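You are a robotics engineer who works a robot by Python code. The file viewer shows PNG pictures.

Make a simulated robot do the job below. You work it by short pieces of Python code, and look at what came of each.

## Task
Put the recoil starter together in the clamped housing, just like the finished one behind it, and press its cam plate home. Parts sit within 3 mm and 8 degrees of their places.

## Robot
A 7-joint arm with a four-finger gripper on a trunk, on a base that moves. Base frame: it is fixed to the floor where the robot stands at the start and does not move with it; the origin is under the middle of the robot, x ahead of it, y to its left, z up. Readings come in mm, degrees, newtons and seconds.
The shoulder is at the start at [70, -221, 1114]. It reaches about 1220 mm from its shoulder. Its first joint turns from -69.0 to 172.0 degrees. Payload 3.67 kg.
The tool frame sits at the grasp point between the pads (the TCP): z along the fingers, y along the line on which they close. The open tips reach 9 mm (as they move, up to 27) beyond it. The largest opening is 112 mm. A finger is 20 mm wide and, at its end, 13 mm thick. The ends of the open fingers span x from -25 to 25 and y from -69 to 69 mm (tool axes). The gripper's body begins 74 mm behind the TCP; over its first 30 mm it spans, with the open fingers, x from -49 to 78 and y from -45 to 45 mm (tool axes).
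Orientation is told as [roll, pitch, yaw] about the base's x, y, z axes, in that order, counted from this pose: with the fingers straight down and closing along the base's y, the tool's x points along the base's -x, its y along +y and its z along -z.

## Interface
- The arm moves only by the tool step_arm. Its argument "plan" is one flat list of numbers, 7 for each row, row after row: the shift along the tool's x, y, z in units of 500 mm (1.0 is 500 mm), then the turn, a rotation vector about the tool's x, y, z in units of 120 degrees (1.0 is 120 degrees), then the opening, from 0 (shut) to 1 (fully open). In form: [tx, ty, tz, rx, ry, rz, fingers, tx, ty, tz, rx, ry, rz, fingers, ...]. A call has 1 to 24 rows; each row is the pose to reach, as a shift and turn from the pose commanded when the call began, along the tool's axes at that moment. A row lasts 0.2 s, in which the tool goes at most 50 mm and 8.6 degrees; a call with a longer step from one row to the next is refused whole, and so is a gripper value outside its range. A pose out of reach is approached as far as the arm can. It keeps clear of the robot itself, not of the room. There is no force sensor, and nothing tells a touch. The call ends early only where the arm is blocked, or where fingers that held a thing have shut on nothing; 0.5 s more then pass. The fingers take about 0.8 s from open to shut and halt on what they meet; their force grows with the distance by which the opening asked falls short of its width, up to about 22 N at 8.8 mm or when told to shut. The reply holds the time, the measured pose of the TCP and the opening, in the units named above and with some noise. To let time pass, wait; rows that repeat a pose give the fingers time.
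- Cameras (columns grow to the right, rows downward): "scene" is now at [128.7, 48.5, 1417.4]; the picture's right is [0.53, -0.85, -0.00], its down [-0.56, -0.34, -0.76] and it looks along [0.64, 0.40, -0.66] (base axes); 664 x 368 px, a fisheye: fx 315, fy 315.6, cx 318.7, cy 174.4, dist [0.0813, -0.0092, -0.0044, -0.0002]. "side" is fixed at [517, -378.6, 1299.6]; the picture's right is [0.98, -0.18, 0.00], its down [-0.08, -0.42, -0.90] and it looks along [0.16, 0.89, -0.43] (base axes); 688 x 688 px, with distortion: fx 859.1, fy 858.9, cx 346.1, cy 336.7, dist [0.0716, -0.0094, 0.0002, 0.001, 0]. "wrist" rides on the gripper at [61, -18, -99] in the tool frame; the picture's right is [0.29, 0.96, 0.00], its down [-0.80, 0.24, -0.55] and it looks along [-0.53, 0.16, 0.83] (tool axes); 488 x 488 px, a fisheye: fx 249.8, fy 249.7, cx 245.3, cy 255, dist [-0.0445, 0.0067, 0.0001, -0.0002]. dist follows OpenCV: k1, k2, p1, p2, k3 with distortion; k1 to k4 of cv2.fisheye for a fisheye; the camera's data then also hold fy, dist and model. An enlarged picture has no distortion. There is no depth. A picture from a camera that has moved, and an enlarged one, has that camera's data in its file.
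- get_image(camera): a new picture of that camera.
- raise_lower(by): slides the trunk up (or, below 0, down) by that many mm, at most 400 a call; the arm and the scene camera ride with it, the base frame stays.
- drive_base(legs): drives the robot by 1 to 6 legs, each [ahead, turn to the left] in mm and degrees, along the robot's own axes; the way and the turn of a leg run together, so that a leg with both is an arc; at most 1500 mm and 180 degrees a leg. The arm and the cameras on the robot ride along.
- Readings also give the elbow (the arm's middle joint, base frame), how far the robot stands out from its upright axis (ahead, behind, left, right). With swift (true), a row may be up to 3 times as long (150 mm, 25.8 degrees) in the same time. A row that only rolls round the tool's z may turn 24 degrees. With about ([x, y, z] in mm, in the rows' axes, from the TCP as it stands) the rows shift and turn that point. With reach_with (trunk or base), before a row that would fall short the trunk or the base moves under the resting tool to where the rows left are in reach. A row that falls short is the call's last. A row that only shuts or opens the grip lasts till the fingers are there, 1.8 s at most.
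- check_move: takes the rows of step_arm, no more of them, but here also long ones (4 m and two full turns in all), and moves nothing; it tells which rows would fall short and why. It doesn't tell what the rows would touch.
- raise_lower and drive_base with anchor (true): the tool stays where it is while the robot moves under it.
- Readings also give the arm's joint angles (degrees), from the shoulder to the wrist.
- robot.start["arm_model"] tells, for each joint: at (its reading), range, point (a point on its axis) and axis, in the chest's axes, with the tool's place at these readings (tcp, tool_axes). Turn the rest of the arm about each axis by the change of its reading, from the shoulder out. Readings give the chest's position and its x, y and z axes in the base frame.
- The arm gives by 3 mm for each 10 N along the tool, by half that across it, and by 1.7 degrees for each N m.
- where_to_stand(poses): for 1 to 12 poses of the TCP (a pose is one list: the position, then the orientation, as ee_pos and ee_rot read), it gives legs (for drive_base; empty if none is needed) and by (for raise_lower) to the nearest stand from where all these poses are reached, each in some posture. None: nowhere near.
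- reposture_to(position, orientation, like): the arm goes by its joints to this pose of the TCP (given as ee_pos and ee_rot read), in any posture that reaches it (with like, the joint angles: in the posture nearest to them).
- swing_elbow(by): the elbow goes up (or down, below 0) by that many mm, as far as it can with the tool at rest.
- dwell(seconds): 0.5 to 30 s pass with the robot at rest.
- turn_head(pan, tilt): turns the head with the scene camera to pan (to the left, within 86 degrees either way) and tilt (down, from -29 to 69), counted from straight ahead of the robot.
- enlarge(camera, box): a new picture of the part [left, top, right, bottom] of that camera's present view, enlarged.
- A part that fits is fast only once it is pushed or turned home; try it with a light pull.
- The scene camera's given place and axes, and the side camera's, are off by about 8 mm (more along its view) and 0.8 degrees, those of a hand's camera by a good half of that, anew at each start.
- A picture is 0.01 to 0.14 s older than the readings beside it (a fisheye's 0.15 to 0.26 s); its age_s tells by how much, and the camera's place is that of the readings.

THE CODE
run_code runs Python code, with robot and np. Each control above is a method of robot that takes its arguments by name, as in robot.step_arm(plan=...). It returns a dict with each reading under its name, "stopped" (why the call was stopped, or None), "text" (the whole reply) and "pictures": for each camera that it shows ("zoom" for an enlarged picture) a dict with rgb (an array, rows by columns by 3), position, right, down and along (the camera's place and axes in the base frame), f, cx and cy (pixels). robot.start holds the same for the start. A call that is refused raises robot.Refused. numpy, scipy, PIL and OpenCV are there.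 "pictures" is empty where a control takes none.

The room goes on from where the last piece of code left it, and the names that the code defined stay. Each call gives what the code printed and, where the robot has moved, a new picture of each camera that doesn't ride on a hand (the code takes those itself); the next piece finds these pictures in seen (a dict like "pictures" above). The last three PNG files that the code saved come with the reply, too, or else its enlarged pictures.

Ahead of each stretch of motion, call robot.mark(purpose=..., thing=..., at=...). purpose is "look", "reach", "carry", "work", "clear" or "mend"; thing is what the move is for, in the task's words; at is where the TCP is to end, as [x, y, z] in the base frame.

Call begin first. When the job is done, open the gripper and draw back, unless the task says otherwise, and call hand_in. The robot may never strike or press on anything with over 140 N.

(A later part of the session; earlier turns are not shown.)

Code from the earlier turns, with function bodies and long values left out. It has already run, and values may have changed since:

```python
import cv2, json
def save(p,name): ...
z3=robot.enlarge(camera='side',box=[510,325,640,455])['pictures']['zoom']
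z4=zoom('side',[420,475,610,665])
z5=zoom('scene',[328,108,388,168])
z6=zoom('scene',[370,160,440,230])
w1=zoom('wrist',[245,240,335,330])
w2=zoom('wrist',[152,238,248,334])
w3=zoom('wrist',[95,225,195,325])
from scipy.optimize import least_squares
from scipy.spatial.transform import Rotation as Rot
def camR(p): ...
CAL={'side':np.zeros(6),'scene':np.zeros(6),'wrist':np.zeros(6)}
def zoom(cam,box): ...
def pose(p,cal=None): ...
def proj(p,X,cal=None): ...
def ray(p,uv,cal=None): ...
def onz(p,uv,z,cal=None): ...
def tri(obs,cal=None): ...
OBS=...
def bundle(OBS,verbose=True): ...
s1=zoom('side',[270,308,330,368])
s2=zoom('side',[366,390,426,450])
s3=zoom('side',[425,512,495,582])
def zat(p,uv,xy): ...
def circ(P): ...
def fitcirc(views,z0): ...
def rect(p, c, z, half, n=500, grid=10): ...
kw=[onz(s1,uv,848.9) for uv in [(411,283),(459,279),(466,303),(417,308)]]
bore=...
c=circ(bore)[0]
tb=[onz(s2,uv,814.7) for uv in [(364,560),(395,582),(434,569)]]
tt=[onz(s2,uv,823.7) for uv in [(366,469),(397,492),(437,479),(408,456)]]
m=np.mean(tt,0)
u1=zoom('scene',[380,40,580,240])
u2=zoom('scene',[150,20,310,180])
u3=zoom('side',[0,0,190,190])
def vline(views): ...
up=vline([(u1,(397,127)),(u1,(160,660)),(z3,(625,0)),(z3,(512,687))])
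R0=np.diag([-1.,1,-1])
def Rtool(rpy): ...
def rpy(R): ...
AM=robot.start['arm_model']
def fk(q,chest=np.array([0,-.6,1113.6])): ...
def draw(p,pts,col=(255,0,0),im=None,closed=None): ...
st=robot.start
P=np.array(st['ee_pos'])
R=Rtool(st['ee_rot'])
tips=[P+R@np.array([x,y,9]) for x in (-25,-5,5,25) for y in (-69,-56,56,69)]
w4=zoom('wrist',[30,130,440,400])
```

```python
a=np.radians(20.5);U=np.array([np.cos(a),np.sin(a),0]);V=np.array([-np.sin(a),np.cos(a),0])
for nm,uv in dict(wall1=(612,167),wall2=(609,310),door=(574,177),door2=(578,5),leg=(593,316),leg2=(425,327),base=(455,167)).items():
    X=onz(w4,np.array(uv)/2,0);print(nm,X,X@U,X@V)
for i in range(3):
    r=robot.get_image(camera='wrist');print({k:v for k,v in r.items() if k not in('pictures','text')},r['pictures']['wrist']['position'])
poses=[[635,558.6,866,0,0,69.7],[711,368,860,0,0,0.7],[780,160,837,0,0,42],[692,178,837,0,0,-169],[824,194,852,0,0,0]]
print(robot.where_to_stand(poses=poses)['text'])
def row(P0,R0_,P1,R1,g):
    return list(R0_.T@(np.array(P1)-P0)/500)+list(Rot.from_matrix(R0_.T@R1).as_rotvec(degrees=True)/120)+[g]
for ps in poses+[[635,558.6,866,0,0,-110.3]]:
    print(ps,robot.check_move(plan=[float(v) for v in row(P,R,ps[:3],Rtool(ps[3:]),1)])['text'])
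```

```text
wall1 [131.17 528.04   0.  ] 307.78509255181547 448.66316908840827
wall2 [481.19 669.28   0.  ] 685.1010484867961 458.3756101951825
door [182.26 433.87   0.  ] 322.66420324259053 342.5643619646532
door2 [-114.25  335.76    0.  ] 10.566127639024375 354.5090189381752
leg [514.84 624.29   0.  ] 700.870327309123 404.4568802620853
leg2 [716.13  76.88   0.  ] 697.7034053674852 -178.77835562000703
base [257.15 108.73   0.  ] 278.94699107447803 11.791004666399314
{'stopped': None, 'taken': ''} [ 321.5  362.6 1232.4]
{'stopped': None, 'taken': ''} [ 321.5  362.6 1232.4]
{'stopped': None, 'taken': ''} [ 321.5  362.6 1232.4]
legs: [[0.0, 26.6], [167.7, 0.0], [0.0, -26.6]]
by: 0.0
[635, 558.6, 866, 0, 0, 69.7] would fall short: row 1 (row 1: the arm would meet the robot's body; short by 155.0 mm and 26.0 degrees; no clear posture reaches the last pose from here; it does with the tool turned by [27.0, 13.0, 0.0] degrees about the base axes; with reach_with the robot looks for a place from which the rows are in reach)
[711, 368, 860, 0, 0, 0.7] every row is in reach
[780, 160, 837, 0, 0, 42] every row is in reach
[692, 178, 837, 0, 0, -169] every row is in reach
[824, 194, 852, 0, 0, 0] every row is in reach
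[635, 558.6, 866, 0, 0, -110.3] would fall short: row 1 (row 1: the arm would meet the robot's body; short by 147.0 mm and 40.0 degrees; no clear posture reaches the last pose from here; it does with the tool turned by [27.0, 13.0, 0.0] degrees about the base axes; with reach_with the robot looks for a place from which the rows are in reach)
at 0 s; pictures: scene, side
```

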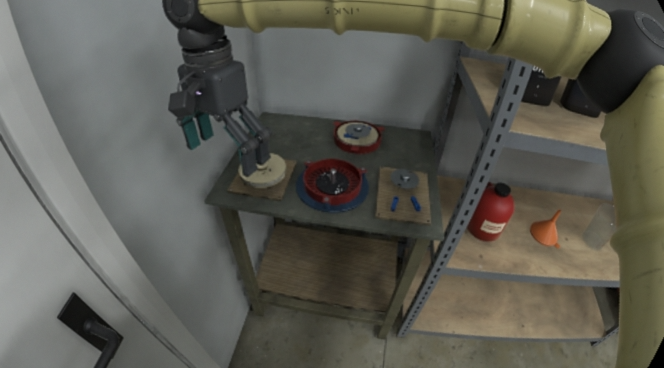

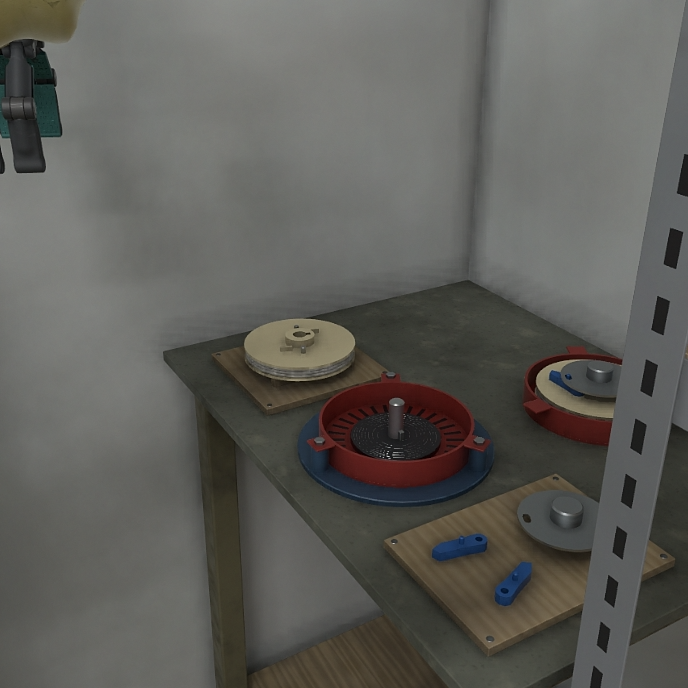

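```python
# forearm radius from the silhouettes
pts=fk(AM['at'])[2];E,Wr=pts[3],pts[5];F0=pts[4]
def linedist(o,d,a,b):
    e=(b-a)/np.linalg.norm(b-a);n=np.cross(d,e);n/=np.linalg.norm(n)
    t=np.linalg.lstsq(np.c_[d,-e],a-o,rcond=None)[0];return abs((a-o)@n),t[1]
for p,uv in [(u2,(330,72)),(u2,(415,80)),(u2,(465,104)),(u2,(600,88)),(u1,(130,103)),(u1,(290,113)),(u1,(400,125)),(u1,(515,168)),(u2,(80,5)),(u2,(136,90))]:
    print(np.round(linedist(*ray(p,uv),Wr,F0),0),end=' ')
print()
for p,uv in [(u2,(80,5)),(u2,(136,90)),(u2,(335,100)),(u2,(163,170)),(u2,(151,232)),(u2,(420,240))]:
    print(np.round(linedist(*ray(p,uv),Wr,pts[6]),0),end=' ')
print()
LO=np.array(AM['range'])[:,0];HI=np.array(AM['range'])[:,1]
AX=np.array(AM['axis']);AX/=np.linalg.norm(AX,axis=1)[:,None];PN=np.array(AM['point'])
def fkb(q,base):
    # base = x,y,heading,chest z
    R=Rot.from_euler('z',base[2],degrees=True).as_matrix();t=np.array([base[0],base[1],base[3]],float);pts=[];ax=[]
    Rs=Rot.from_rotvec(AX*np.radians(np.array(q)-AM['at'])[:,None]).as_matrix()
    for i in range(7):
        pts.append(R@PN[i]+t);ax.append(R@AX[i])
        t=R@(PN[i]-Rs[i]@PN[i])+t;R=R@Rs[i]
    return R@np.array(AM['tcp'])+t,R@np.array(AM['tool_axes']).T,np.array(pts),np.array(ax)
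def ik(q,base,P,R,it=30):
    q=np.array(q,float)
    for k in range(it):
        p,r,pts,ax=fkb(q,base)
        e=np.r_[(np.array(P)-p)/1000,Rot.from_matrix(R@r.T).as_rotvec()*.3]
        if np.linalg.norm(e)<1e-5:break
        J=np.vstack([np.cross(ax,p-pts).T/1000,ax.T*.3])
        dq=J.T@np.linalg.solve(J@J.T+1e-6*np.eye(6),e)
        lock=((q<=LO)&(dq<0))|((q>=HI)&(dq>0))
        if lock.any():
            J[:,lock]=0;dq=J.T@np.linalg.solve(J@J.T+1e-5*np.eye(6),e)
        dq=np.degrees(dq);dq*=min(1,10/np.abs(dq).max())
        q=np.clip(q+dq,LO,HI)
    return q,np.linalg.norm(e)*1000
UP=np.array([[749.7,15.3],[749.7+35*U[0],15.3+35*U[1]],[749.7-35*V[0],15.3-35*V[1]]])
def clear(q,base):
    p,r,pts,ax=fkb(q,base)
    best=1e9
    for a_,b_ in ((pts[1],pts[3]),(pts[5]-ax[4]*480,pts[5]),(pts[5],p-r[:,2]*74)):
        for u in UP:
            d=(b_-a_)[:2];t=np.clip((u-a_[:2])@d/(d@d+1e-9),0,1);best=min(best,np.linalg.norm(a_[:2]+t*d-u))
    return best
def simpath(q,seq,verbose=True):
    # seq: list of (base,pos,yaw)
    out=[]
    for (b0,p0,y0),(b1,p1,y1) in zip(seq[:-1],seq[1:]):
        cm=1e9;em=0
        for s in np.linspace(0,1,13)[1:]:
            b=np.array(b0)*(1-s)+np.array(b1)*s
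            q,e=ik(q,b,np.array(p0)*(1-s)+np.array(p1)*s,Rtool([0,0,y0*(1-s)+y1*s]));cm=min(cm,clear(q,b));em=max(em,e)
        p,r,pts,ax=fkb(q,b)
        if verbose: print(p1,y1,'q',np.round(q),'elbow',np.round(pts[3]),'az %.0f clr %.0f err %.1f'%(np.degrees(np.arctan2(ax[4][1],ax[4][0])),cm,em))
    return q
b0=[0,-.6,0,1113.6]
for b1 in ([0,0,35,1113.6],[0,0,70,1113.6],[0,0,35,1350],[0,0,70,1350],[-140,-52,70,1350]):
    print(b1)
    simpath(AM['at'],[(b0,(381,380,1132),0),(b0,(560,450,1030),-60),(b1,(560,450,1030),-60),(b1,(635,558,866),-110),(b1,(711,368,860),-179),(b1,(780,158,837),-318),(b1,(665,405,862),-248),(b1,(692,178,837),-169),(b1,(758,332,862),-68)])
```

```text
[34. 37.] [36. 65.] [41. 80.] [ 36. 122.] [ 42. 264.] [ 43. 324.] [ 45. 364.] [ 58. 406.] [ 18. -45.] [ 41. -29.] 
[37. 14.] [29. 38.] [29. 47.] [29. 62.] [38. 81.] [49. 94.] 
[0, 0, 35, 1113.6]
(560, 450, 1030) -60 q [114. -18.  81.  74. 116.  82. -32.] elbow [ 514.  -26. 1304.] az 88 clr 202 err 0.0
(560, 450, 1030) -60 q [117.  22.  70.  98. 114.  79. -16.] elbow [ 642.  -18. 1330.] az 104 clr 79 err 0.0
(635, 558, 866) -110 q [106.   9.  61.  76. 114.  69.  23.] elbow [ 626.  102. 1243.] az 93 clr 76 err 0.0
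(711, 368, 860) -179 q [117.  26.  46.  94. 115.  60.  86.] elbow [ 659.  -53. 1309.] az 87 clr 54 err 0.0
(780, 158, 837) -318 q [136.  15.  -0. 104. 164.  32. 172.] elbow [ 569.  -32. 1448.] az 41 clr 45 err 25.8
(665, 405, 862) -248 q [130.   4.  24.  95. 149.  42. 140.] elbow [ 542.   83. 1420.] az 72 clr 102 err 8.4
(692, 178, 837) -169 q [133.  32.  22. 115. 117.  43.  72.] elbow [ 621. -156. 1398.] az 83 clr 76 err 0.0
(758, 332, 862) -68 q [116.  30.  47.  93. 114.  62. -29.] elbow [ 670.  -90. 1297.] az 83 clr 32 err 0.0
[0, 0, 70, 1113.6]
(560, 450, 1030) -60 q [114. -18.  81.  74. 116.  82. -32.] elbow [ 514.  -26. 1304.] az 88 clr 202 err 0.0
(560, 450, 1030) -60 q [132.  68.  57. 118. 106.  89.  -4.] elbow [ 735.    2. 1250.] az 116 clr 3 err 0.0
(635, 558, 866) -110 q [117.  58.  51. 100. 101.  72.  36.] elbow [ 727.  107. 1229.] az 106 clr 15 err 0.0
(711, 368, 860) -179 q [129.  83.  44. 113.  91.  82.  97.] elbow [ 743. -108. 1147.] az 98 clr 5 err 0.0
(780, 158, 837) -318 q [170. 147.  50. 121.  37. 115. 172.] elbow [ 502. -165.  696.] az 48 clr 1 err 131.2
(665, 405, 862) -248 q [151.  45.  -3. 115. 121.  43. 160.] elbow [ 648.   61. 1420.] az 92 clr 46 err 123.0
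(692, 178, 837) -169 q [170.  42. -39. 129. 120.  28.  66.] elbow [ 606.  -47. 1475.] az 77 clr 50 err 0.0
(758, 332, 862) -68 q [164.  60. -10. 111. 111.  55. -26.] elbow [ 696.  -67. 1345.] az 86 clr 14 err 0.0
[0, 0, 35, 1350]
(560, 450, 1030) -60 q [114. -18.  81.  74. 116.  82. -32.] elbow [ 514.  -26. 1304.] az 88 clr 202 err 0.0
(560, 450, 1030) -60 q [105.  18.  59.  99. 102.  63. -12.] elbow [ 662.   31. 1466.] az 108 clr 63 err 0.0
(635, 558, 866) -110 q [ 90.   5.  55.  67. 106.  58.  23.] elbow [ 620.  144. 1333.] az 93 clr 68 err 0.0
(711, 368, 860) -179 q [ 99.  21.  43.  86. 105.  48.  90.] elbow [ 682.    7. 1399.] az 91 clr 33 err 0.0
(780, 158, 837) -318 q [112.  15.   2.  95. 164.  18. 172.] elbow [ 653.   26. 1504.] az 45 clr 19 err 23.3
(665, 405, 862) -248 q [110.  -2.  17.  87. 145.  28. 143.] elbow [ 579.  168. 1493.] az 75 clr 97 err 8.1
(692, 178, 837) -169 q [112.  20.  14. 105. 108.  21.  81.] elbow [ 665.   -8. 1502.] az 92 clr 51 err 0.0
(758, 332, 862) -68 q [100.  24.  40.  84. 108.  46. -28.] elbow [ 688.  -18. 1406.] az 84 clr 24 err 0.0
[0, 0, 70, 1350]
(560, 450, 1030) -60 q [114. -18.  81.  74. 116.  82. -32.] elbow [ 514.  -26. 1304.] az 88 clr 202 err 0.0
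(560, 450, 1030) -60 q [118.  65.  44. 119.  91.  67.  -1.] elbow [ 742.   46. 1440.] az 119 clr 32 err 0.0
(635, 558, 866) -110 q [99. 51. 45. 93. 95. 52. 38.] elbow [ 715.  183. 1378.] az 108 clr 43 err 0.0
(711, 368, 860) -179 q [106.  73.  38. 105.  85.  53. 101.] elbow [ 753.  -14. 1371.] az 102 clr 1 err 0.0
(780, 158, 837) -318 q [169. 147.  38. 102.  36. 113. 172.] elbow [ 497. -164.  929.] az 46 clr 0 err 79.9
(665, 405, 862) -248 q [170. 122.   2. 109.  62. 100. 168.] elbow [ 641. -172. 1071.] az 85 clr 54 err 165.8
(692, 178, 837) -169 q [137. 116.  22. 118.  61.  79.  76.] elbow [ 635. -287. 1169.] az 87 clr 65 err 152.1
(758, 332, 862) -68 q [170. 116.   2. 103.  63.  90. -25.] elbow [ 670. -173. 1119.] az 81 clr 8 err 66.6
[-140, -52, 70, 1350]
(560, 450, 1030) -60 q [114. -18.  81.  74. 116.  82. -32.] elbow [ 514.  -26. 1304.] az 88 clr 202 err 0.0
(560, 450, 1030) -60 q [113.  65.  49. 100.  97.  68. -20.] elbow [ 604.    3. 1424.] az 100 clr 107 err 0.0
(635, 558, 866) -110 q [ 93.  48.  50.  69. 108.  56.  15.] elbow [ 564.  159. 1347.] az 85 clr 112 err 0.0
(711, 368, 860) -179 q [103.  66.  39.  83. 103.  52.  79.] elbow [ 609.   -1. 1373.] az 80 clr 100 err 0.0
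(780, 158, 837) -318 q [123.  54. -19.  87. 159.  24. 172.] elbow [ 585.   43. 1483.] az 34 clr 56 err 0.0
(665, 405, 862) -248 q [115.  42.   4.  85. 138.  31. 137.] elbow [ 545.  161. 1481.] az 69 clr 118 err 0.0
(692, 178, 837) -169 q [134.  67. -10.  98. 106.  32.  66.] elbow [ 601.  -69. 1461.] az 77 clr 92 err 0.0
(758, 332, 862) -68 q [110.  64.  25.  79. 113.  47. -41.] elbow [ 607.    4. 1401.] az 71 clr 85 err 0.0
at 0 s; pictures: none, as the robot has not moved
```

```python
def swing(q,base,q5):
    q=np.array(q,float);P,R,_,_=fkb(q,base)
    for k in range(400):
        if abs(q[4]-q5)<.5:break
        p,r,pts,ax=fkb(q,base);J=np.vstack([np.cross(ax,p-pts).T/1000,ax.T*.3]);n=np.linalg.svd(J)[2][-1]
        n*=np.sign(n[4]*(q5-q[4]));qn=q+n*.8
        if (qn<LO).any() or (qn>HI).any():break
        q,_=ik(qn,base,P,R)
    return q
for b1 in ([0,0,22,1113.6],[0,0,28,1113.6],[0,0,28,1000]):
    print(b1)
    q=simpath(AM['at'],[(b0,(381,380,1132),0),(b1,(381,380,1132),0),(b1,(635,558,900),-110),(b1,(711,368,900),-179)])
    q=swing(q,b1,160);print('swing',np.round(q),np.round(fkb(q,b1)[2][3]))
    q=simpath(q,[(b1,(711,368,900),-179),(b1,(692,178,837),-169),(b1,(758,332,862),-68),(b1,(780,158,837),-138)])
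    for q5 in (130,140,150,160):
        q2=swing(q,b1,q5);print('  best',np.round(q2),np.round(fkb(q2,b1)[2][3]),round(clear(q2,b1)))
    q=simpath(q2,[(b1,(780,158,837),-138),(b1,(665,405,862),-68),(b1,(824,194,852),-68)])
print(robot.check_move(plan=[float(v) for v in row(P,R,[711,368,900],Rtool([0,0,0]),1)]))
```

```text
[0, 0, 22, 1113.6]
(381, 380, 1132) 0 q [116.   9.  93. 107. 117.  89. -59.] elbow [ 597.  -50. 1344.] az 121 clr 134 err 0.0
(635, 558, 900) -110 q [105.  -6.  67.  65. 114.  75.  17.] elbow [ 578.   92. 1229.] az 87 clr 120 err 0.0
(711, 368, 900) -179 q [114.  11.  56.  85. 118.  66.  81.] elbow [ 620.  -68. 1304.] az 82 clr 85 err 0.0
swing [130.  -7.  26.  85. 160.  48.  57.] [ 501.   52. 1419.]
(692, 178, 837) -169 q [134.   4.  18. 107. 150.  32.  47.] elbow [ 528.  -53. 1448.] az 58 clr 135 err 0.0
(758, 332, 862) -68 q [117.  10.  44.  83. 127.  57. -39.] elbow [ 610.  -58. 1323.] az 73 clr 84 err 0.0
(780, 158, 837) -138 q [127.  15.  24.  97. 137.  43.  18.] elbow [ 586. -131. 1392.] az 60 clr 44 err 0.0
  best [125.  19.  28.  97. 130.  46.  23.] [ 599. -157. 1374.] 34
  best [128.  13.  22.  97. 140.  42.  16.] [ 580. -118. 1398.] 50
  best [129.   8.  17.  97. 150.  39.   9.] [ 563.  -83. 1414.] 66
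  best [131.   4.  12.  97. 160.  36.   2.] [ 545.  -48. 1425.] 82
(665, 405, 862) -68 q [124.  -5.  36.  86. 144.  49. -39.] elbow [ 535.   48. 1379.] az 73 clr 97 err 0.0
(824, 194, 852) -68 q [123.  14.  28.  87. 138.  49. -54.] elbow [ 599. -114. 1367.] az 58 clr 33 err 0.0
[0, 0, 28, 1113.6]
(381, 380, 1132) 0 q [116.  15.  92. 110. 117.  89. -57.] elbow [ 618.  -39. 1342.] az 123 clr 111 err 0.0
(635, 558, 900) -110 q [105.   2.  67.  70. 112.  75.  20.] elbow [ 605.   91. 1233.] az 90 clr 97 err 0.0
(711, 368, 900) -179 q [114.  20.  55.  90. 115.  66.  85.] elbow [ 644.  -74. 1300.] az 86 clr 65 err 0.0
swing [132.  -3.  21.  90. 160.  45.  58.] [ 510.   62. 1434.]
(692, 178, 837) -169 q [136.   8.  13. 111. 150.  30.  48.] elbow [ 537.  -40. 1459.] az 59 clr 134 err 0.0
(758, 332, 862) -68 q [119.  16.  40.  88. 127.  55. -37.] elbow [ 623.  -54. 1338.] az 75 clr 75 err 0.0
(780, 158, 837) -138 q [130.  20.  19. 101. 136.  41.  19.] elbow [ 597. -123. 1404.] az 61 clr 42 err 0.0
  best [129.  24.  23. 101. 130.  44.  23.] [ 608. -148. 1388.] 32
  best [131.  18.  17. 101. 140.  39.  17.] [ 590. -108. 1412.] 48
  best [132.  13.  12. 101. 150.  36.   9.] [ 572.  -72. 1427.] 65
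  best [133.   9.   7. 101. 160.  34.   2.] [ 556.  -38. 1436.] 82
(665, 405, 862) -68 q [126.   0.  32.  90. 144.  46. -37.] elbow [ 546.   57. 1394.] az 75 clr 97 err 0.0
(824, 194, 852) -68 q [126.  20.  23.  92. 137.  47. -53.] elbow [ 610. -109. 1380.] az 59 clr 29 err 0.0
[0, 0, 28, 1000]
(381, 380, 1132) 0 q [121.  15.  98. 103. 123.  97. -60.] elbow [ 594.  -44. 1272.] az 120 clr 136 err 0.0
(635, 558, 900) -110 q [112.   2.  69.  68. 118.  81.  18.] elbow [ 588.   83. 1182.] az 88 clr 120 err 0.0
(711, 368, 900) -179 q [122.  19.  56.  88. 123.  72.  81.] elbow [ 616.  -86. 1250.] az 82 clr 87 err 0.0
swing [139.   0.  25.  88. 160.  55.  58.] [ 485.   21. 1368.]
(692, 178, 837) -169 q [145.  13.  17. 111. 150.  41.  48.] elbow [ 498. -104. 1397.] az 59 clr 134 err 0.0
(758, 332, 862) -68 q [126.  18.  44.  87. 130.  64. -39.] elbow [ 604.  -84. 1271.] az 73 clr 83 err 0.0
(780, 158, 837) -138 q [138.  23.  23. 101. 137.  52.  18.] elbow [ 564. -171. 1336.] az 60 clr 44 err 0.0
  best [135.  28.  29. 101. 130.  56.  23.] [ 583. -203. 1309.] 32
  best [139.  22.  21. 101. 140.  50.  17.] [ 558. -161. 1343.] 48
  best [141.  16.  14. 101. 150.  46.   9.] [ 534. -118. 1366.] 66
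  best [142.  11.   9. 101. 160.  44.   2.] [ 513.  -80. 1380.] 82
(665, 405, 862) -68 q [133.   3.  35.  90. 146.  55. -39.] elbow [ 524.   18. 1333.] az 73 clr 97 err 0.0
(824, 194, 852) -68 q [134.  22.  26.  91. 139.  57. -54.] elbow [ 581. -144. 1315.] az 58 clr 33 err 0.0
{'stopped': None, 'text': 'every row is in reach', 'every row is in reach': '', 'pictures': {}}
at 0 s; pictures: scene, side
```

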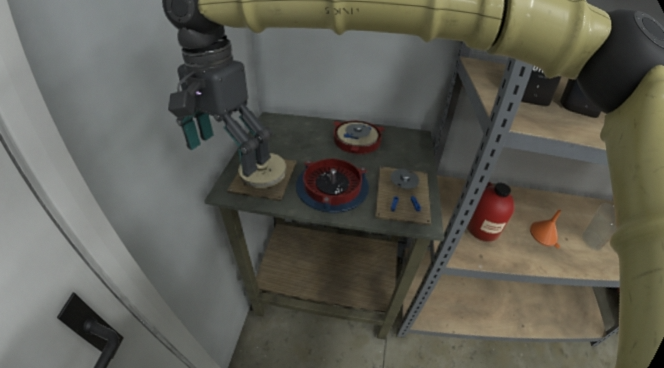

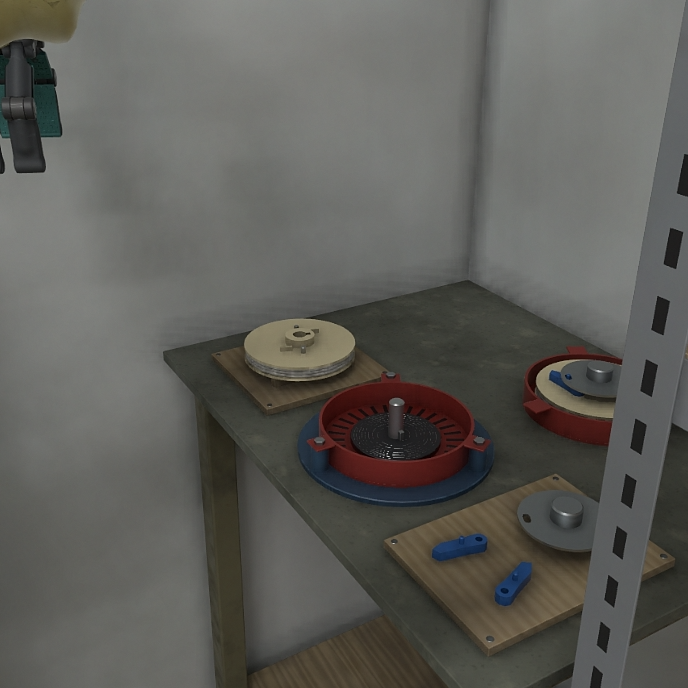

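```python
def jpath(qa,qb,base):
    for s in np.linspace(0,1,7):
        q=np.array(qa)*(1-s)+np.array(qb)*s;p,r,pts,ax=fkb(q,base)
        print('    tcp',np.round(p),'v %.0f'%(p@V),'zaxis',r[:,2],'elbow',np.round(pts[3]),'clr %.0f'%clear(q,base))
for b1 in ([0,0,28,1113.6],[0,0,40,1113.6]):
    print(b1)
    qa=simpath(AM['at'],[(b0,(381,380,1132),0),(b1,(381,380,1132),0)])
    qb,e=ik([130,-10,15,85,-20,-45,0],b1,(610,480,1000),Rtool([0,0,70]));print(np.round(qb),e)
    jpath(qa,qb,b1)
    simpath(qb,[(b1,(610,480,1000),70),(b1,(635,558,866),70),(b1,(711,368,900),0),(b1,(692,178,837),191),(b1,(665,405,862),111),(b1,(780,158,837),42),(b1,(758,332,862),-68),(b1,(824,194,852),-20),(b1,(711,368,880),-20)])
    print('  alt')
    simpath(qb,[(b1,(610,480,1000),70),(b1,(635,558,866),70),(b1,(711,368,900),0),(b1,(692,178,837),11),(b1,(665,405,862),-68),(b1,(780,158,837),42),(b1,(758,332,862),-68),(b1,(824,194,852),-20),(b1,(711,368,880),-20)])
```

```text
[0, 0, 28, 1113.6]
(381, 380, 1132) 0 q [116.  15.  92. 110. 117.  89. -57.] elbow [ 618.  -39. 1342.] az 123 clr 111 err 0.0
[138. -11.  30.  85. -15. -55.  -4.] 3.0286363922244e-07
    tcp [ 381.  380. 1132.] v 223 zaxis [-0.  0. -1.] elbow [ 618.  -39. 1342.] clr 111
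    tcp [ 436.  516. 1106.] v 331 zaxis [ 0.18  0.41 -0.89] elbow [ 594.   -8. 1368.] clr 129
    tcp [ 474.  618. 1114.] v 413 zaxis [ 0.24  0.72 -0.65] elbow [ 566.   20. 1392.] clr 158
    tcp [ 476.  673. 1115.] v 464 zaxis [ 0.08  0.87 -0.48] elbow [ 536.   46. 1415.] clr 194
    tcp [ 470.  669. 1076.] v 462 zaxis [-0.16  0.81 -0.56] elbow [ 504.   69. 1435.] clr 233
    tcp [ 509.  601. 1014.] v 384 zaxis [-0.22  0.5  -0.83] elbow [ 469.   90. 1454.] clr 275
    tcp [ 610.  480. 1000.] v 236 zaxis [-0.  0. -1.] elbow [ 432.  108. 1470.] clr 318
(635, 558, 866) 70 q [123. -18.  26.  70. -16. -53.  -4.] elbow [ 465.  192. 1351.] az 66 clr 318 err 0.0
(711, 368, 900) 0 q [135. -13.   9.  90.   4. -44.  41.] elbow [ 444.  129. 1443.] az 41 clr 290 err 0.0
(692, 178, 837) 191 q [ 128.   27.   31.  111.  -64.  -47. -108.] elbow [ 616. -175. 1377.] az 83 clr 77 err 0.0
(665, 405, 862) 111 q [126.  -0.  31.  90. -35. -46. -37.] elbow [ 543.   60. 1396.] az 74 clr 82 err 0.0
(780, 158, 837) 42 q [133.   8.   7. 101. -20. -34.   1.] elbow [ 555.  -37. 1437.] az 43 clr 83 err 0.0
(758, 332, 862) -68 q [130. -21.  -6.  88.  27. -45.  89.] elbow [ 426.  186. 1400.] az 21 clr 100 err 0.0
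(824, 194, 852) -20 q [131.  -3.  -2.  92.   6. -39.  44.] elbow [ 523.   56. 1423.] az 24 clr 133 err 0.0
(711, 368, 880) -20 q [134. -17.   5.  90.  12. -43.  56.] elbow [ 430.  156. 1430.] az 36 clr 148 err 0.0
  alt
(635, 558, 866) 70 q [123. -18.  26.  70. -16. -53.  -4.] elbow [ 465.  192. 1351.] az 66 clr 318 err 0.0
(711, 368, 900) 0 q [135. -13.   9.  90.   4. -44.  41.] elbow [ 444.  129. 1443.] az 41 clr 290 err 0.0
(692, 178, 837) 11 q [137.  -2.   5. 111.  -5. -27.  26.] elbow [ 492.   31. 1471.] az 37 clr 165 err 0.0
(665, 405, 862) -68 q [134. -23.   6.  90.  17. -42. 104.] elbow [ 394.  193. 1420.] az 36 clr 183 err 0.0
(780, 158, 837) 42 q [132.  15.  13. 101. -33. -37.  12.] elbow [ 578.  -83. 1423.] az 54 clr 60 err 0.0
(758, 332, 862) -68 q [131. -15.   1.  88.  13. -43.  98.] elbow [ 459.  147. 1413.] az 30 clr 75 err 0.0
(824, 194, 852) -20 q [130.   3.   4.  92.  -9. -39.  55.] elbow [ 549.    9. 1423.] az 35 clr 104 err 0.0
(711, 368, 880) -20 q [133. -11.  12.  90.  -3. -42.  66.] elbow [ 468.  117. 1433.] az 46 clr 119 err 0.0
[0, 0, 40, 1113.6]
(381, 380, 1132) 0 q [117.  28.  90. 117. 117.  91. -51.] elbow [ 656.  -14. 1332.] az 129 clr 69 err 0.0
[141.  -1.  21.  93. -15. -51.  -3.] 0.0005455781657272411
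    tcp [ 381.  380. 1132.] v 223 zaxis [-0. -0. -1.] elbow [ 656.  -14. 1332.] clr 69
    tcp [ 420.  518. 1103.] v 338 zaxis [ 0.14  0.4  -0.9 ] elbow [ 631.   17. 1363.] clr 96
    tcp [ 449.  622. 1105.] v 425 zaxis [ 0.18  0.71 -0.68] elbow [ 601.   46. 1394.] clr 133
    tcp [ 451.  676. 1102.] v 475 zaxis [ 0.03  0.85 -0.52] elbow [ 568.   70. 1423.] clr 174
    tcp [ 451.  671. 1064.] v 470 zaxis [-0.19  0.79 -0.59] elbow [ 531.   90. 1450.] clr 217
    tcp [ 499.  601. 1008.] v 389 zaxis [-0.23  0.49 -0.84] elbow [ 491.  107. 1475.] clr 262
    tcp [ 610.  480. 1000.] v 236 zaxis [ 0.  0. -1.] elbow [ 448.  121. 1498.] clr 309
(635, 558, 866) 70 q [126.  -7.  19.  80. -16. -47.  -2.] elbow [ 484.  213. 1387.] az 68 clr 309 err 0.0
(711, 368, 900) 0 q [137.  -5.   1.  98.   5. -39.  40.] elbow [ 459.  151. 1469.] az 40 clr 294 err 0.0
(692, 178, 837) 191 q [ 137.   38.   18.  117.  -67.  -44. -105.] elbow [ 634. -163. 1393.] az 86 clr 69 err 0.0
(665, 405, 862) 111 q [131.  10.  22.  99. -36. -42. -35.] elbow [ 562.   79. 1423.] az 76 clr 73 err 0.0
(780, 158, 837) 42 q [138.  18.  -4. 107. -21. -30.   1.] elbow [ 573.  -17. 1457.] az 43 clr 84 err 0.0
(758, 332, 862) -68 q [132. -12. -14.  96.  29. -41.  85.] elbow [ 440.  215. 1425.] az 17 clr 101 err 0.0
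(824, 194, 852) -20 q [134.   7. -12.  99.   7. -35.  42.] elbow [ 542.   78. 1446.] az 22 clr 139 err 0.0
(711, 368, 880) -20 q [136.  -8.  -3.  98.  13. -38.  54.] elbow [ 444.  181. 1456.] az 34 clr 154 err 0.0
  alt
(635, 558, 866) 70 q [126.  -7.  19.  80. -16. -47.  -2.] elbow [ 484.  213. 1387.] az 68 clr 309 err 0.0
(711, 368, 900) 0 q [137.  -5.   1.  98.   5. -39.  40.] elbow [ 459.  151. 1469.] az 40 clr 294 err 0.0
(692, 178, 837) 11 q [140.   7.  -5. 117.  -5. -23.  25.] elbow [ 513.   52. 1487.] az 36 clr 166 err 0.0
(665, 405, 862) -68 q [134. -21.  -9.  99.  33. -41.  91.] elbow [ 363.  256. 1428.] az 23 clr 184 err 0.0
(780, 158, 837) 42 q [138.  17.  -5. 107. -19. -30.  -0.] elbow [ 571.  -11. 1458.] az 41 clr 87 err 0.0
(758, 332, 862) -68 q [131. -13. -15.  96.  30. -41.  84.] elbow [ 436.  220. 1423.] az 16 clr 104 err 0.0
(824, 194, 852) -20 q [134.   6. -12.  99.   8. -35.  40.] elbow [ 539.   84. 1446.] az 20 clr 142 err 0.0
(711, 368, 880) -20 q [136.  -9.  -4.  98.  15. -39.  52.] elbow [ 439.  185. 1455.] az 32 clr 157 err 0.0
at 0 s; pictures: none, as the robot has not moved
```

```python
robot.mark(purpose='reach',thing='rope pulley of the recoil starter',at=[635,558.6,866])
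r=robot.drive_base(legs=[[0,22]],anchor=True)
print(r['text']);LAST=r
def base_of(r): 
    c=r['chest position'];return [c[0],c[1],r['robot x, y, heading'][2],c[2]]
print(fkb(r['joint angles'],base_of(r))[0],clear(r['joint angles'],base_of(r)))
P=np.array(r['ee_pos']);R=Rtool(r['ee_rot'])
wp=robot.get_image(camera='wrist')['pictures']['wrist']
print(R.T@(wp['position']-P))
print(robot.check_move(plan=[float(v) for v in row(P,R,[635,558.6,866],Rtool([0,0,-110.3]),1)])['text'])
```

```text
time: 4.1
ee_pos: [382.7, 377.8, 1132.8]
ee_rot: [0.1, -0.3, -0.4]
finger_gap: 112.3
joint angles: [116.4, 9.3, 92.9, 107.6, 116.7, 88.9, -59.2]
elbow: [595.2, -55.4, 1345.8]
trunk travel left (down, up): [-562.0, 278.0]
robot x, y, heading: [2.7, -2.4, 21.4]
stands out: [619.0, 280.0, 300.0, 339.0]
chest position: [0.2, -0.9, 1113.6]
chest axes: [[0.9292, 0.3697, -0.0003], [-0.3697, 0.9292, 0.0004], [0.0004, -0.0003, 1.0]]
head pan, tilt: [31.7, 40.9]
[ 384.25  375.07 1131.23] 137.82444419524936
[ 59.67 -17.55 -97.14]
every row is in reach
at 4 s; pictures: scene, side
```

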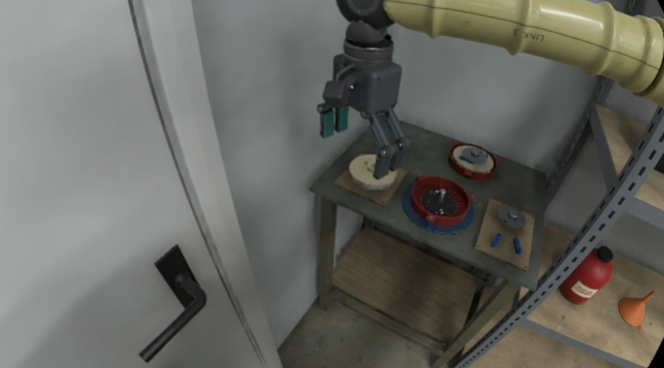

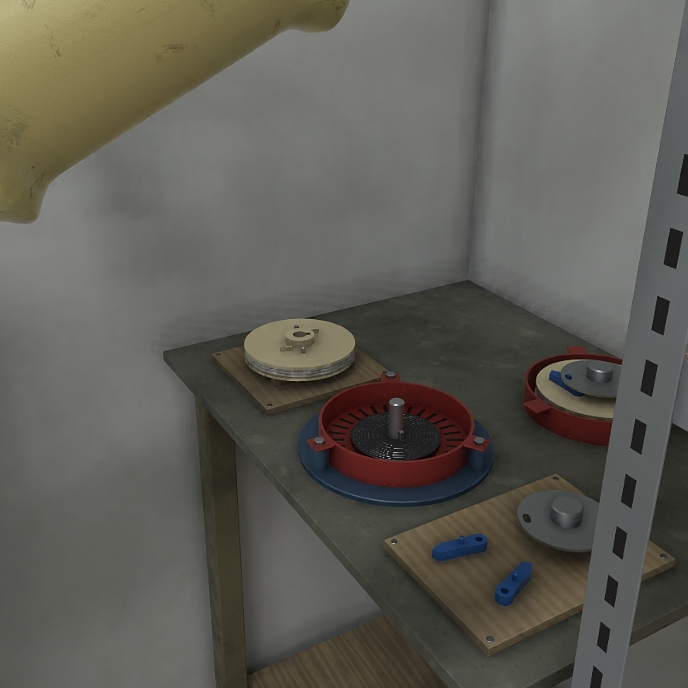

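```python
MOFF=np.array([61.,-18,-99])
st_w=robot.start['pictures']['wrist']
def orth(R):
    u,s,vt=np.linalg.svd(R);return u@vt
MROT=orth(np.array(robot.start['chest axes']).T@np.array(AM['tool_axes']).T).T@camR(st_w)
def tool_from(p):
    R=camR(p)@MROT.T;return np.array(p['position'])-R@MOFF,R
def tool_now(): return tool_from(robot.get_image(camera='wrist')['pictures']['wrist'])
def base_of(r): 
    c=r['chest position'];x=r['chest axes'][0];return [c[0],c[1],np.degrees(np.arctan2(x[1],x[0])),c[2]]
P,R=tool_now();print(P,rpy(R),fkb(LAST['joint angles'],base_of(LAST))[0])
CMD={'P':P,'R':R,'g':1.0}
def profile(n,ramp):
    v=np.array([min(1,(i+.5)/ramp,(n-i-.5)/ramp) for i in range(n)]);return np.cumsum(v)/v.sum()
def send(poses):
    global LAST
    for i in range(0,len(poses),24):
        part=poses[i:i+24];plan=[]
        for p,r_,g in part: plan+=row(CMD['P'],CMD['R'],p,r_,g)
        r=robot.step_arm(plan=[float(v) for v in plan]);LAST=r
        CMD.update(P=np.array(part[-1][0],float),R=part[-1][1],g=part[-1][2])
        if r['stopped']: print('STOPPED',r['text']);break
    P,R=tool_now()
    print('t',r['time'],'cmd',CMD['P'],rpy(CMD['R']),'| cam',P,rpy(R),'| read',r['ee_pos'],r['ee_rot'],'gap',r['finger_gap'])
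    print('  q',r['joint angles'],'elbow',r['elbow'],'chest z',r['chest position'][2],'clr %.0f'%clear(r['joint angles'],base_of(r)))
    return r
def line(P1,R1=None,g=None,vmax=45,wmax=8.3,ramp=3,nmin=2):
    P0,Ra,g0=CMD['P'],CMD['R'],CMD['g'];R1=Ra if R1 is None else R1;g=g0 if g is None else g
    rv=Rot.from_matrix(R1@Ra.T).as_rotvec();d=np.linalg.norm(np.array(P1)-P0);an=np.degrees(np.linalg.norm(rv))
    n=nmin
    while True:
        s=profile(n,min(ramp,n/2));m=np.diff(np.r_[0,s]).max()
        if m*d<=vmax and m*an<=wmax:break
        n+=1
    return [(P0+(np.array(P1)-P0)*t,Rot.from_rotvec(rv*t).as_matrix()@Ra,g) for t in s]
ps=line([635,558.6,905],Rtool([0,0,-110.3]),46/112);print(len(ps))
r=send(ps)
def rawuv(cam,X):
    p=dict(robot.get_image(camera=cam)['pictures'][cam]);p['cam']=cam
    o,R=pose(p);q=((np.array(X,float)-o)@R).reshape(1,1,3);K=np.array([[p['f'],0,p['cx']],[0,p['fy'],p['cy']],[0,0,1]])
    if p['model']=='fisheye': uv=cv2.fisheye.projectPoints(q,np.zeros(3),np.zeros(3),K,np.array(p['dist'],float))[0]
    else: uv=cv2.projectPoints(q,np.zeros(3),np.zeros(3),K,np.array(p['dist'],float))[0]
    return uv.ravel(),p['f']/np.linalg.norm(q),p['rgb'].shape
def look(cam,X,half):
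    uv,s,sh=rawuv(cam,X);h=half*s
    return zoom(cam,[max(0,round(uv[0]-h)),max(0,round(uv[1]-h)),min(sh[1],round(uv[0]+h)),min(sh[0],round(uv[1]+h))])
a1=look('side',[635,558.6,870],60);a2=look('scene',[635,558.6,850],110);a3=look('wrist',[635,558.6,840],110)
save(a1,'a.png');save(a2,'b.png');save(cv2.resize(a3['rgb'],None,fx=2,fy=2,interpolation=cv2.INTER_CUBIC),'c.png')
```

```text
[ 384.14  378.28 1131.02] [ 0.21 -0.33 -0.55] [ 382.3   377.05 1131.23]
17
t 8.0 cmd [635.  558.6 905. ] [  -0.     0.  -110.3] | cam [633.85 558.84 904.57] [  -0.02   -0.07 -110.39] | read [633.4, 558.7, 904.8] [0.0, 0.0, -110.2] gap 45.6
  q [105.0, -6.7, 67.3, 64.7, 114.7, 75.4, 17.1] elbow [572.4, 92.8, 1233.2] chest z 1113.6 clr 161
at 8 s; pictures: scene, side, a.png, b.png, c.png
```

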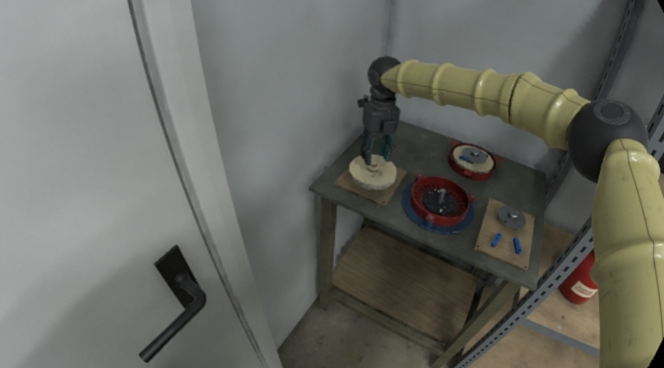

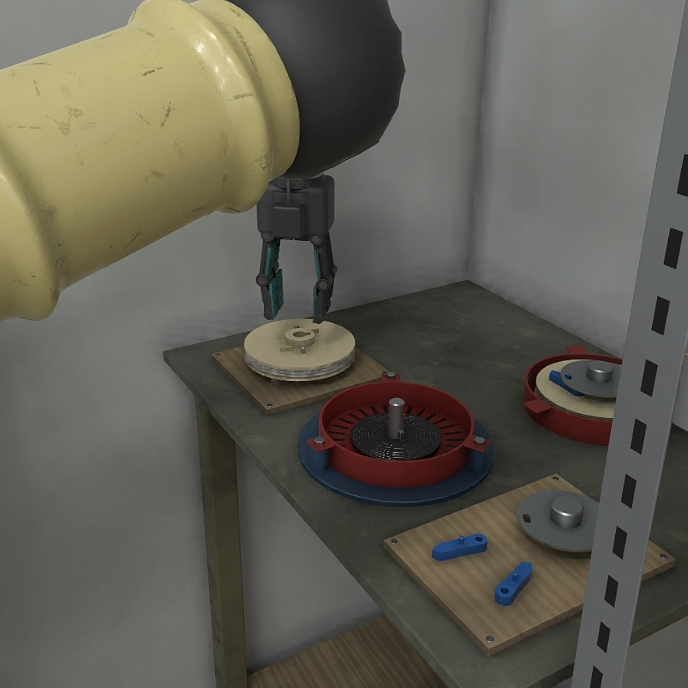

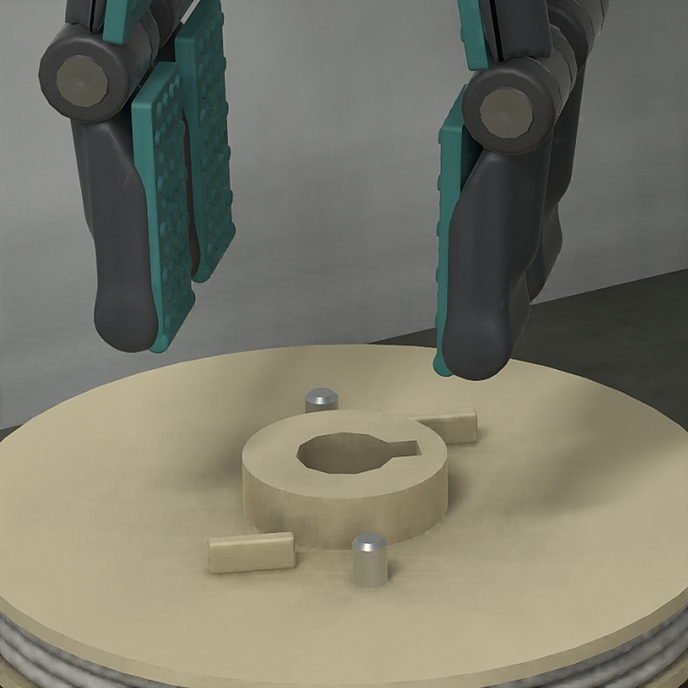

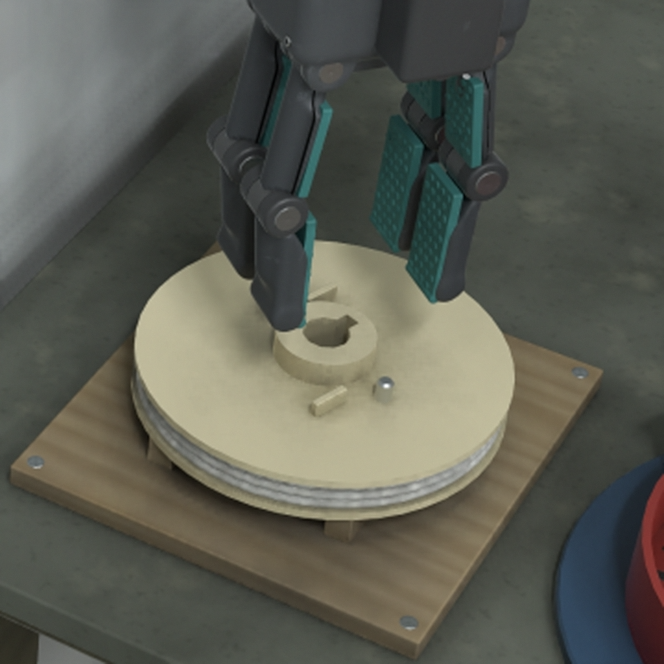

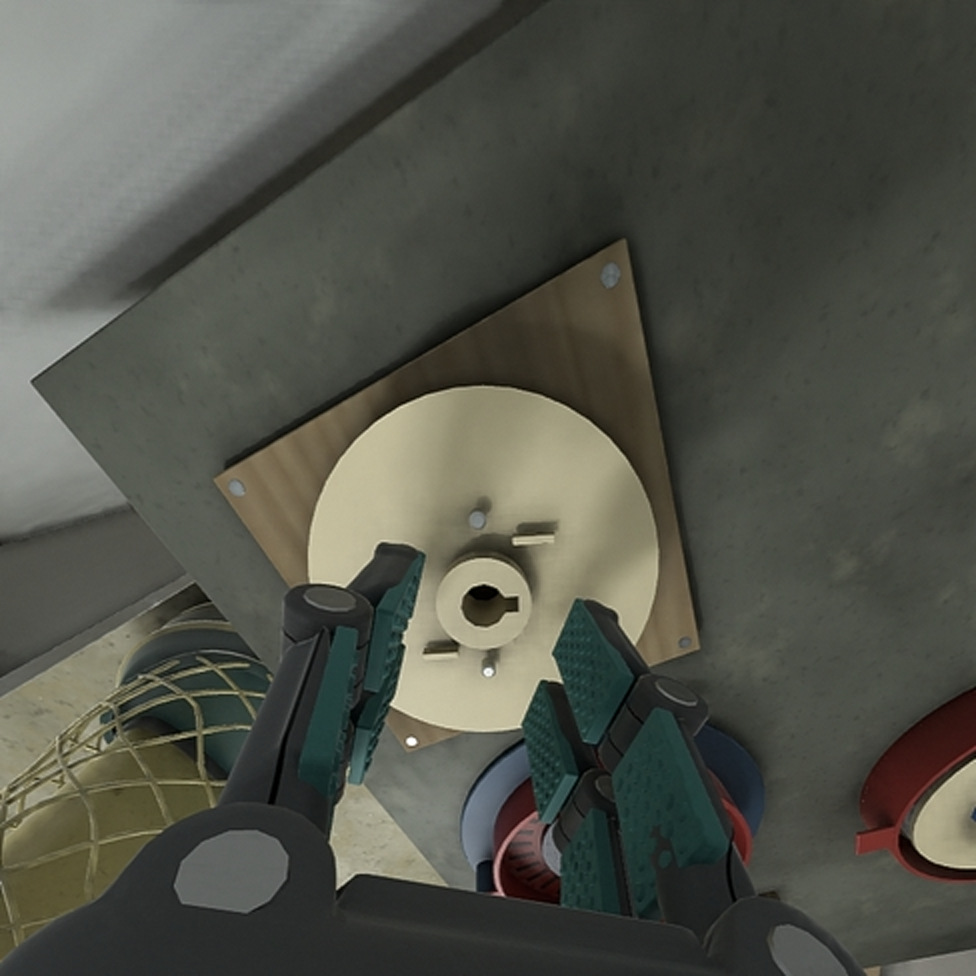

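```python
h=lambda u,v:((u-.5)/2,(v-.5)/2)
OBS['P1']+=[(a2,(36,462)),(a3,h(237,487))]
OBS['P2']+=[(a2,(408,623)),(a3,h(411,741))]
OBS['P3']+=[(a2,(580,373)),(a3,h(685,642))]
OBS['P4']=[(w1,(364,336)),(a3,h(610,275))]
OBS['pinA']=[(s1,(380,440)),(w1,(162,259)),(a2,(385,381)),(a3,h(488,671))]
OBS['pinB']=[(s1,(302,199)),(w1,(295,289)),(a3,h(477,520))]
OBS['hub']=[(s1,(339,300)),(w1,(230.5,281.5)),(a2,(326,332)),(a3,h(483.5,605))]
# frames: tool pose from the wrist camera's data
FR={'f0':tool_from(w4),'f1':tool_from(a3)}
GAP={'f0':112.3,'f1':45.6}
# tool points: (frame, kind, sx, sy, picture, uv)
TOBS=[('f1','kn',-1,-1,a1,(81,80)),('f1','kn',-1,1,a1,(506,112)),('f1','kn',-1,-1,a2,(286,217)),('f1','kn',-1,1,a2,(489,183)),
('f1','kn',1,-1,a3,h(328,599)),('f1','kn',1,1,a3,h(674,691)),('f1','bp',1,-1,a3,h(232,873)),('f1','bp',-1,-1,a2,(331,74)),
('f0','bp',1,-1,w4,h(339,588)),('f0','bp',1,1,w4,h(797,660)),('f0','kn',1,-1,w4,h(194,358)),('f0','kn',1,1,w4,h(838,517)),
('f0','kn',1,-1,u2,(425,552)),('f0','kn',1,1,u2,(169,445)),('f0','bp',1,-1,u2,(319,429))]
WFR={id(w1):'f0',id(w2):'f0',id(w3):'f0',id(w4):'f0',id(a3):'f1'}
def bundle2(sig=0.5,verbose=True):
    names=list(OBS);fr=list(FR)
    x0=np.concatenate([CAL['side'],CAL['scene'],CAL['wrist'],[28,10,28,25,-70]]+[[0,0,0,-25] for f in fr]+[tri(OBS[k])[0] for k in names])
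    o0=23+4*len(fr)
    def res(x,det=False):
        cal={'side':x[:6],'scene':x[6:12],'wrist':x[12:18]};kx,kd,bx,by,bz=x[18:23]
        D={f:x[23+4*i:27+4*i] for i,f in enumerate(fr)}
        r=[x[:6]/np.array([4,4,7,.5,.5,.5]),x[6:12]/np.array([4,4,7,.5,.5,.5]),x[12:18]/np.array([2.3,2.3,4,.28,.28,.28])]+[D[f][:3]/sig for f in fr]
        P={}
        for i,k in enumerate(names):
            X=x[o0+3*i:o0+3+3*i];P[k]=X
            for p,uv in OBS[k]:
                d=D[WFR[id(p)]][:3] if id(p) in WFR else 0
                e=proj(p,X-d,cal)-uv;r.append(e/max(.5,p['f']/3000))
                if det and np.abs(r[-1]).max()>2: print(k,p['cam'],e)
        for f,kind,sx,sy,p,uv in TOBS:
            t=np.array([sx*kx,sy*(GAP[f]/2+kd),D[f][3]]) if kind=='kn' else np.array([sx*bx,sy*by,bz])
            X=FR[f][0]+FR[f][1]@t+(0 if p['cam']=='wrist' else D[f][:3])
            e=proj(p,X,cal)-uv;r.append(e/max(.7,p['f']/3000))
            if det and np.abs(r[-1]).max()>2: print(f,kind,sx,sy,p['cam'],e)
        for g in (['B1','B2','B3'],['P1','P2','P3','P4','Q1','Q2','Q4'],['h1','h2'],['g1','g2'],['pinA','pinB']):
            zz=np.array([P[k][2] for k in g]); r.append((zz-zz.mean())/0.1)
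        if det: return cal,P,D,x[18:23]
        return np.concatenate(r)
    s=least_squares(res,x0,loss='soft_l1',f_scale=2)
    cal,P,D,G=res(s.x,True)
    print('cost',s.cost,len(s.fun)-len(s.x),cal,D,G,sep='\n')
    return cal,P,D,G
cal,PT,D,G=bundle2(0.05)
cal,PT,D,G=bundle2(0.8)
CAL.update(cal)
for k in PT: print(k,PT[k])
```

```text
B3 side [ 0.81 -2.52]
P2 wrist [ 0.35 -1.05]
pinA side [-2.87  7.78]
pinA wrist [0.33 1.98]
pinA scene [0.14 1.7 ]
pinB side [-2.64  7.76]
pinB wrist [0.13 1.07]
g2 scene [ 0.02 -2.33]
slot1 scene [-2.46  0.65]
slot1 wrist [-0.62  1.81]
f1 kn -1 -1 scene [0.51 2.35]
cost
64.98574425703262
103
{'side': array([ 1.16, -1.26, -2.94, -0.2 ,  0.23, -0.32]), 'scene': array([-6.5 , -1.89,  9.26, -0.03, -0.07, -0.16]), 'wrist': array([ 0.59, -0.83, -0.13, -0.1 ,  0.41,  0.4 ])}
{'f0': array([ -0.  ,   0.01,  -0.01, -39.04]), 'f1': array([  0.01,  -0.  ,   0.01, -21.83])}
[ 26.19  13.32  26.62  28.02 -77.15]
B3 side [ 0.78 -2.43]
P2 wrist [ 0.2  -1.14]
pinA side [-3.4   7.78]
pinA wrist [0.26 2.11]
pinA scene [0.06 1.8 ]
pinB side [-3.29  7.77]
pinB wrist [0.14 1.2 ]
g2 scene [ 0.01 -2.37]
slot1 scene [-2.43  0.65]
slot1 wrist [-0.62  1.79]
f1 kn -1 -1 scene [0.71 2.1 ]
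cost
62.239078933056106
103
{'side': array([-0.  , -1.98, -4.09, -0.23,  0.33, -0.31]), 'scene': array([-7.49, -0.92,  8.86,  0.05,  0.03, -0.15]), 'wrist': array([ 0.74, -0.94, -0.21, -0.19,  0.3 ,  0.44])}
{'f0': array([ -0.25,   0.36,  -0.44, -39.08]), 'f1': array([  0.52,  -0.35,   0.38, -21.78])}
[ 26.18  13.36  26.68  28.04 -77.17]
B1 [626.04 338.6  836.43]
B2 [783.36 311.68 836.41]
B3 [728.32 461.74 836.4 ]
post [712.23 370.65 854.16]
P1 [538.1  603.18 807.  ]
P2 [588.65 465.66 807.04]
P3 [735.08 519.93 807.03]
Q1 [672.69 209.57 807.02]
Q2 [718.36  86.46 807.03]
Q4 [851.89 275.83 807.02]
pinA [636.19 531.09 844.29]
pinB [635.92 591.25 844.26]
h1 [743.59 189.76 815.84]
h2 [743.47 125.19 815.81]
g1 [726.86 187.64 822.18]
g2 [756.04 136.5  822.18]
knob [825.57 196.09 837.72]
slot1 [791.72 201.91 822.49]
mknob [957.97 413.98 851.85]
mg1 [923.46 418.48 841.07]
P4 [684.61 657.16 807.02]
hub [636.48 561.45 847.15]
at 8 s; pictures: none, as the robot has not moved
```

```python
OBS['pinA'][0]=(s1,(380,447));OBS['pinB'][0]=(s1,(302,207))
cal,PT,D,G=bundle2(0.3);CAL.update(cal);print(PT['hub'],PT['post'],PT['pinA'],PT['pinB'])
def tipz(gap): return -77.2+np.sqrt(56.1**2-(gap/2-14.65)**2)+48
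def sync():
    P,R=tool_now();CMD.update(P=P,R=R)
sync()
hub=PT['hub']-D['f1'][:3]
tgt=np.array([hub[0],hub[1],hub[2]-10+1.6+26.9]);print(tgt)
robot.mark(purpose='reach',thing='rope pulley, by its hub',at=[float(v) for v in tgt])
Rg=Rtool([0,0,-110.5])
ps=line(tgt,Rg,vmax=12)
ps+=[(tgt,Rg,46/112),(tgt,Rg,23/112)]
r=send(ps)
def big(p,k=2): return cv2.resize(p['rgb'] if isinstance(p,dict) else p,None,fx=k,fy=k,interpolation=cv2.INTER_CUBIC)
b1=look('side',PT['hub'],50);b2=look('scene',PT['hub'],80);b3=look('wrist',PT['hub'],50)
save(b1,'a.png');save(b2,'b.png');save(big(b3),'c.png')
```

```text
B3 side [ 0.77 -2.3 ]
P2 wrist [ 0.33 -1.04]
pinA wrist [0.21 1.61]
pinA scene [0.07 2.39]
g2 scene [ 0.02 -2.3 ]
slot1 scene [-2.47  0.67]
slot1 wrist [-0.63  1.77]
f1 kn -1 -1 scene [0.62 2.13]
cost
58.02104435164989
103
{'side': array([ 0.78, -1.31, -3.34, -0.19,  0.26, -0.31]), 'scene': array([-6.91, -1.53,  9.  ,  0.01, -0.03, -0.15]), 'wrist': array([ 0.65, -0.82, -0.26, -0.14,  0.36,  0.41])}
{'f0': array([ -0.13,   0.14,  -0.19, -39.18]), 'f1': array([  0.18,  -0.12,   0.18, -21.99])}
[ 26.21  13.32  26.66  28.02 -77.28]
[636.19 561.73 847.11] [712.01 370.92 854.14] [635.95 531.36 843.92] [635.64 591.57 843.88]
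[636.01 561.85 865.43]
t 10.0 cmd [636.01 561.85 865.43] [   0.     0.  -110.5] | cam [636.23 562.18 865.87] [   0.02   -0.16 -110.32] | read [635.2, 561.9, 866.5] [-0.1, 0.1, -110.0] gap 33.9
  q [102.5, -7.5, 66.1, 63.6, 113.3, 73.5, 17.0] elbow [576.4, 98.5, 1208.4] chest z 1113.6 clr 164
at 10 s; pictures: scene, side, a.png, b.png, c.png
```

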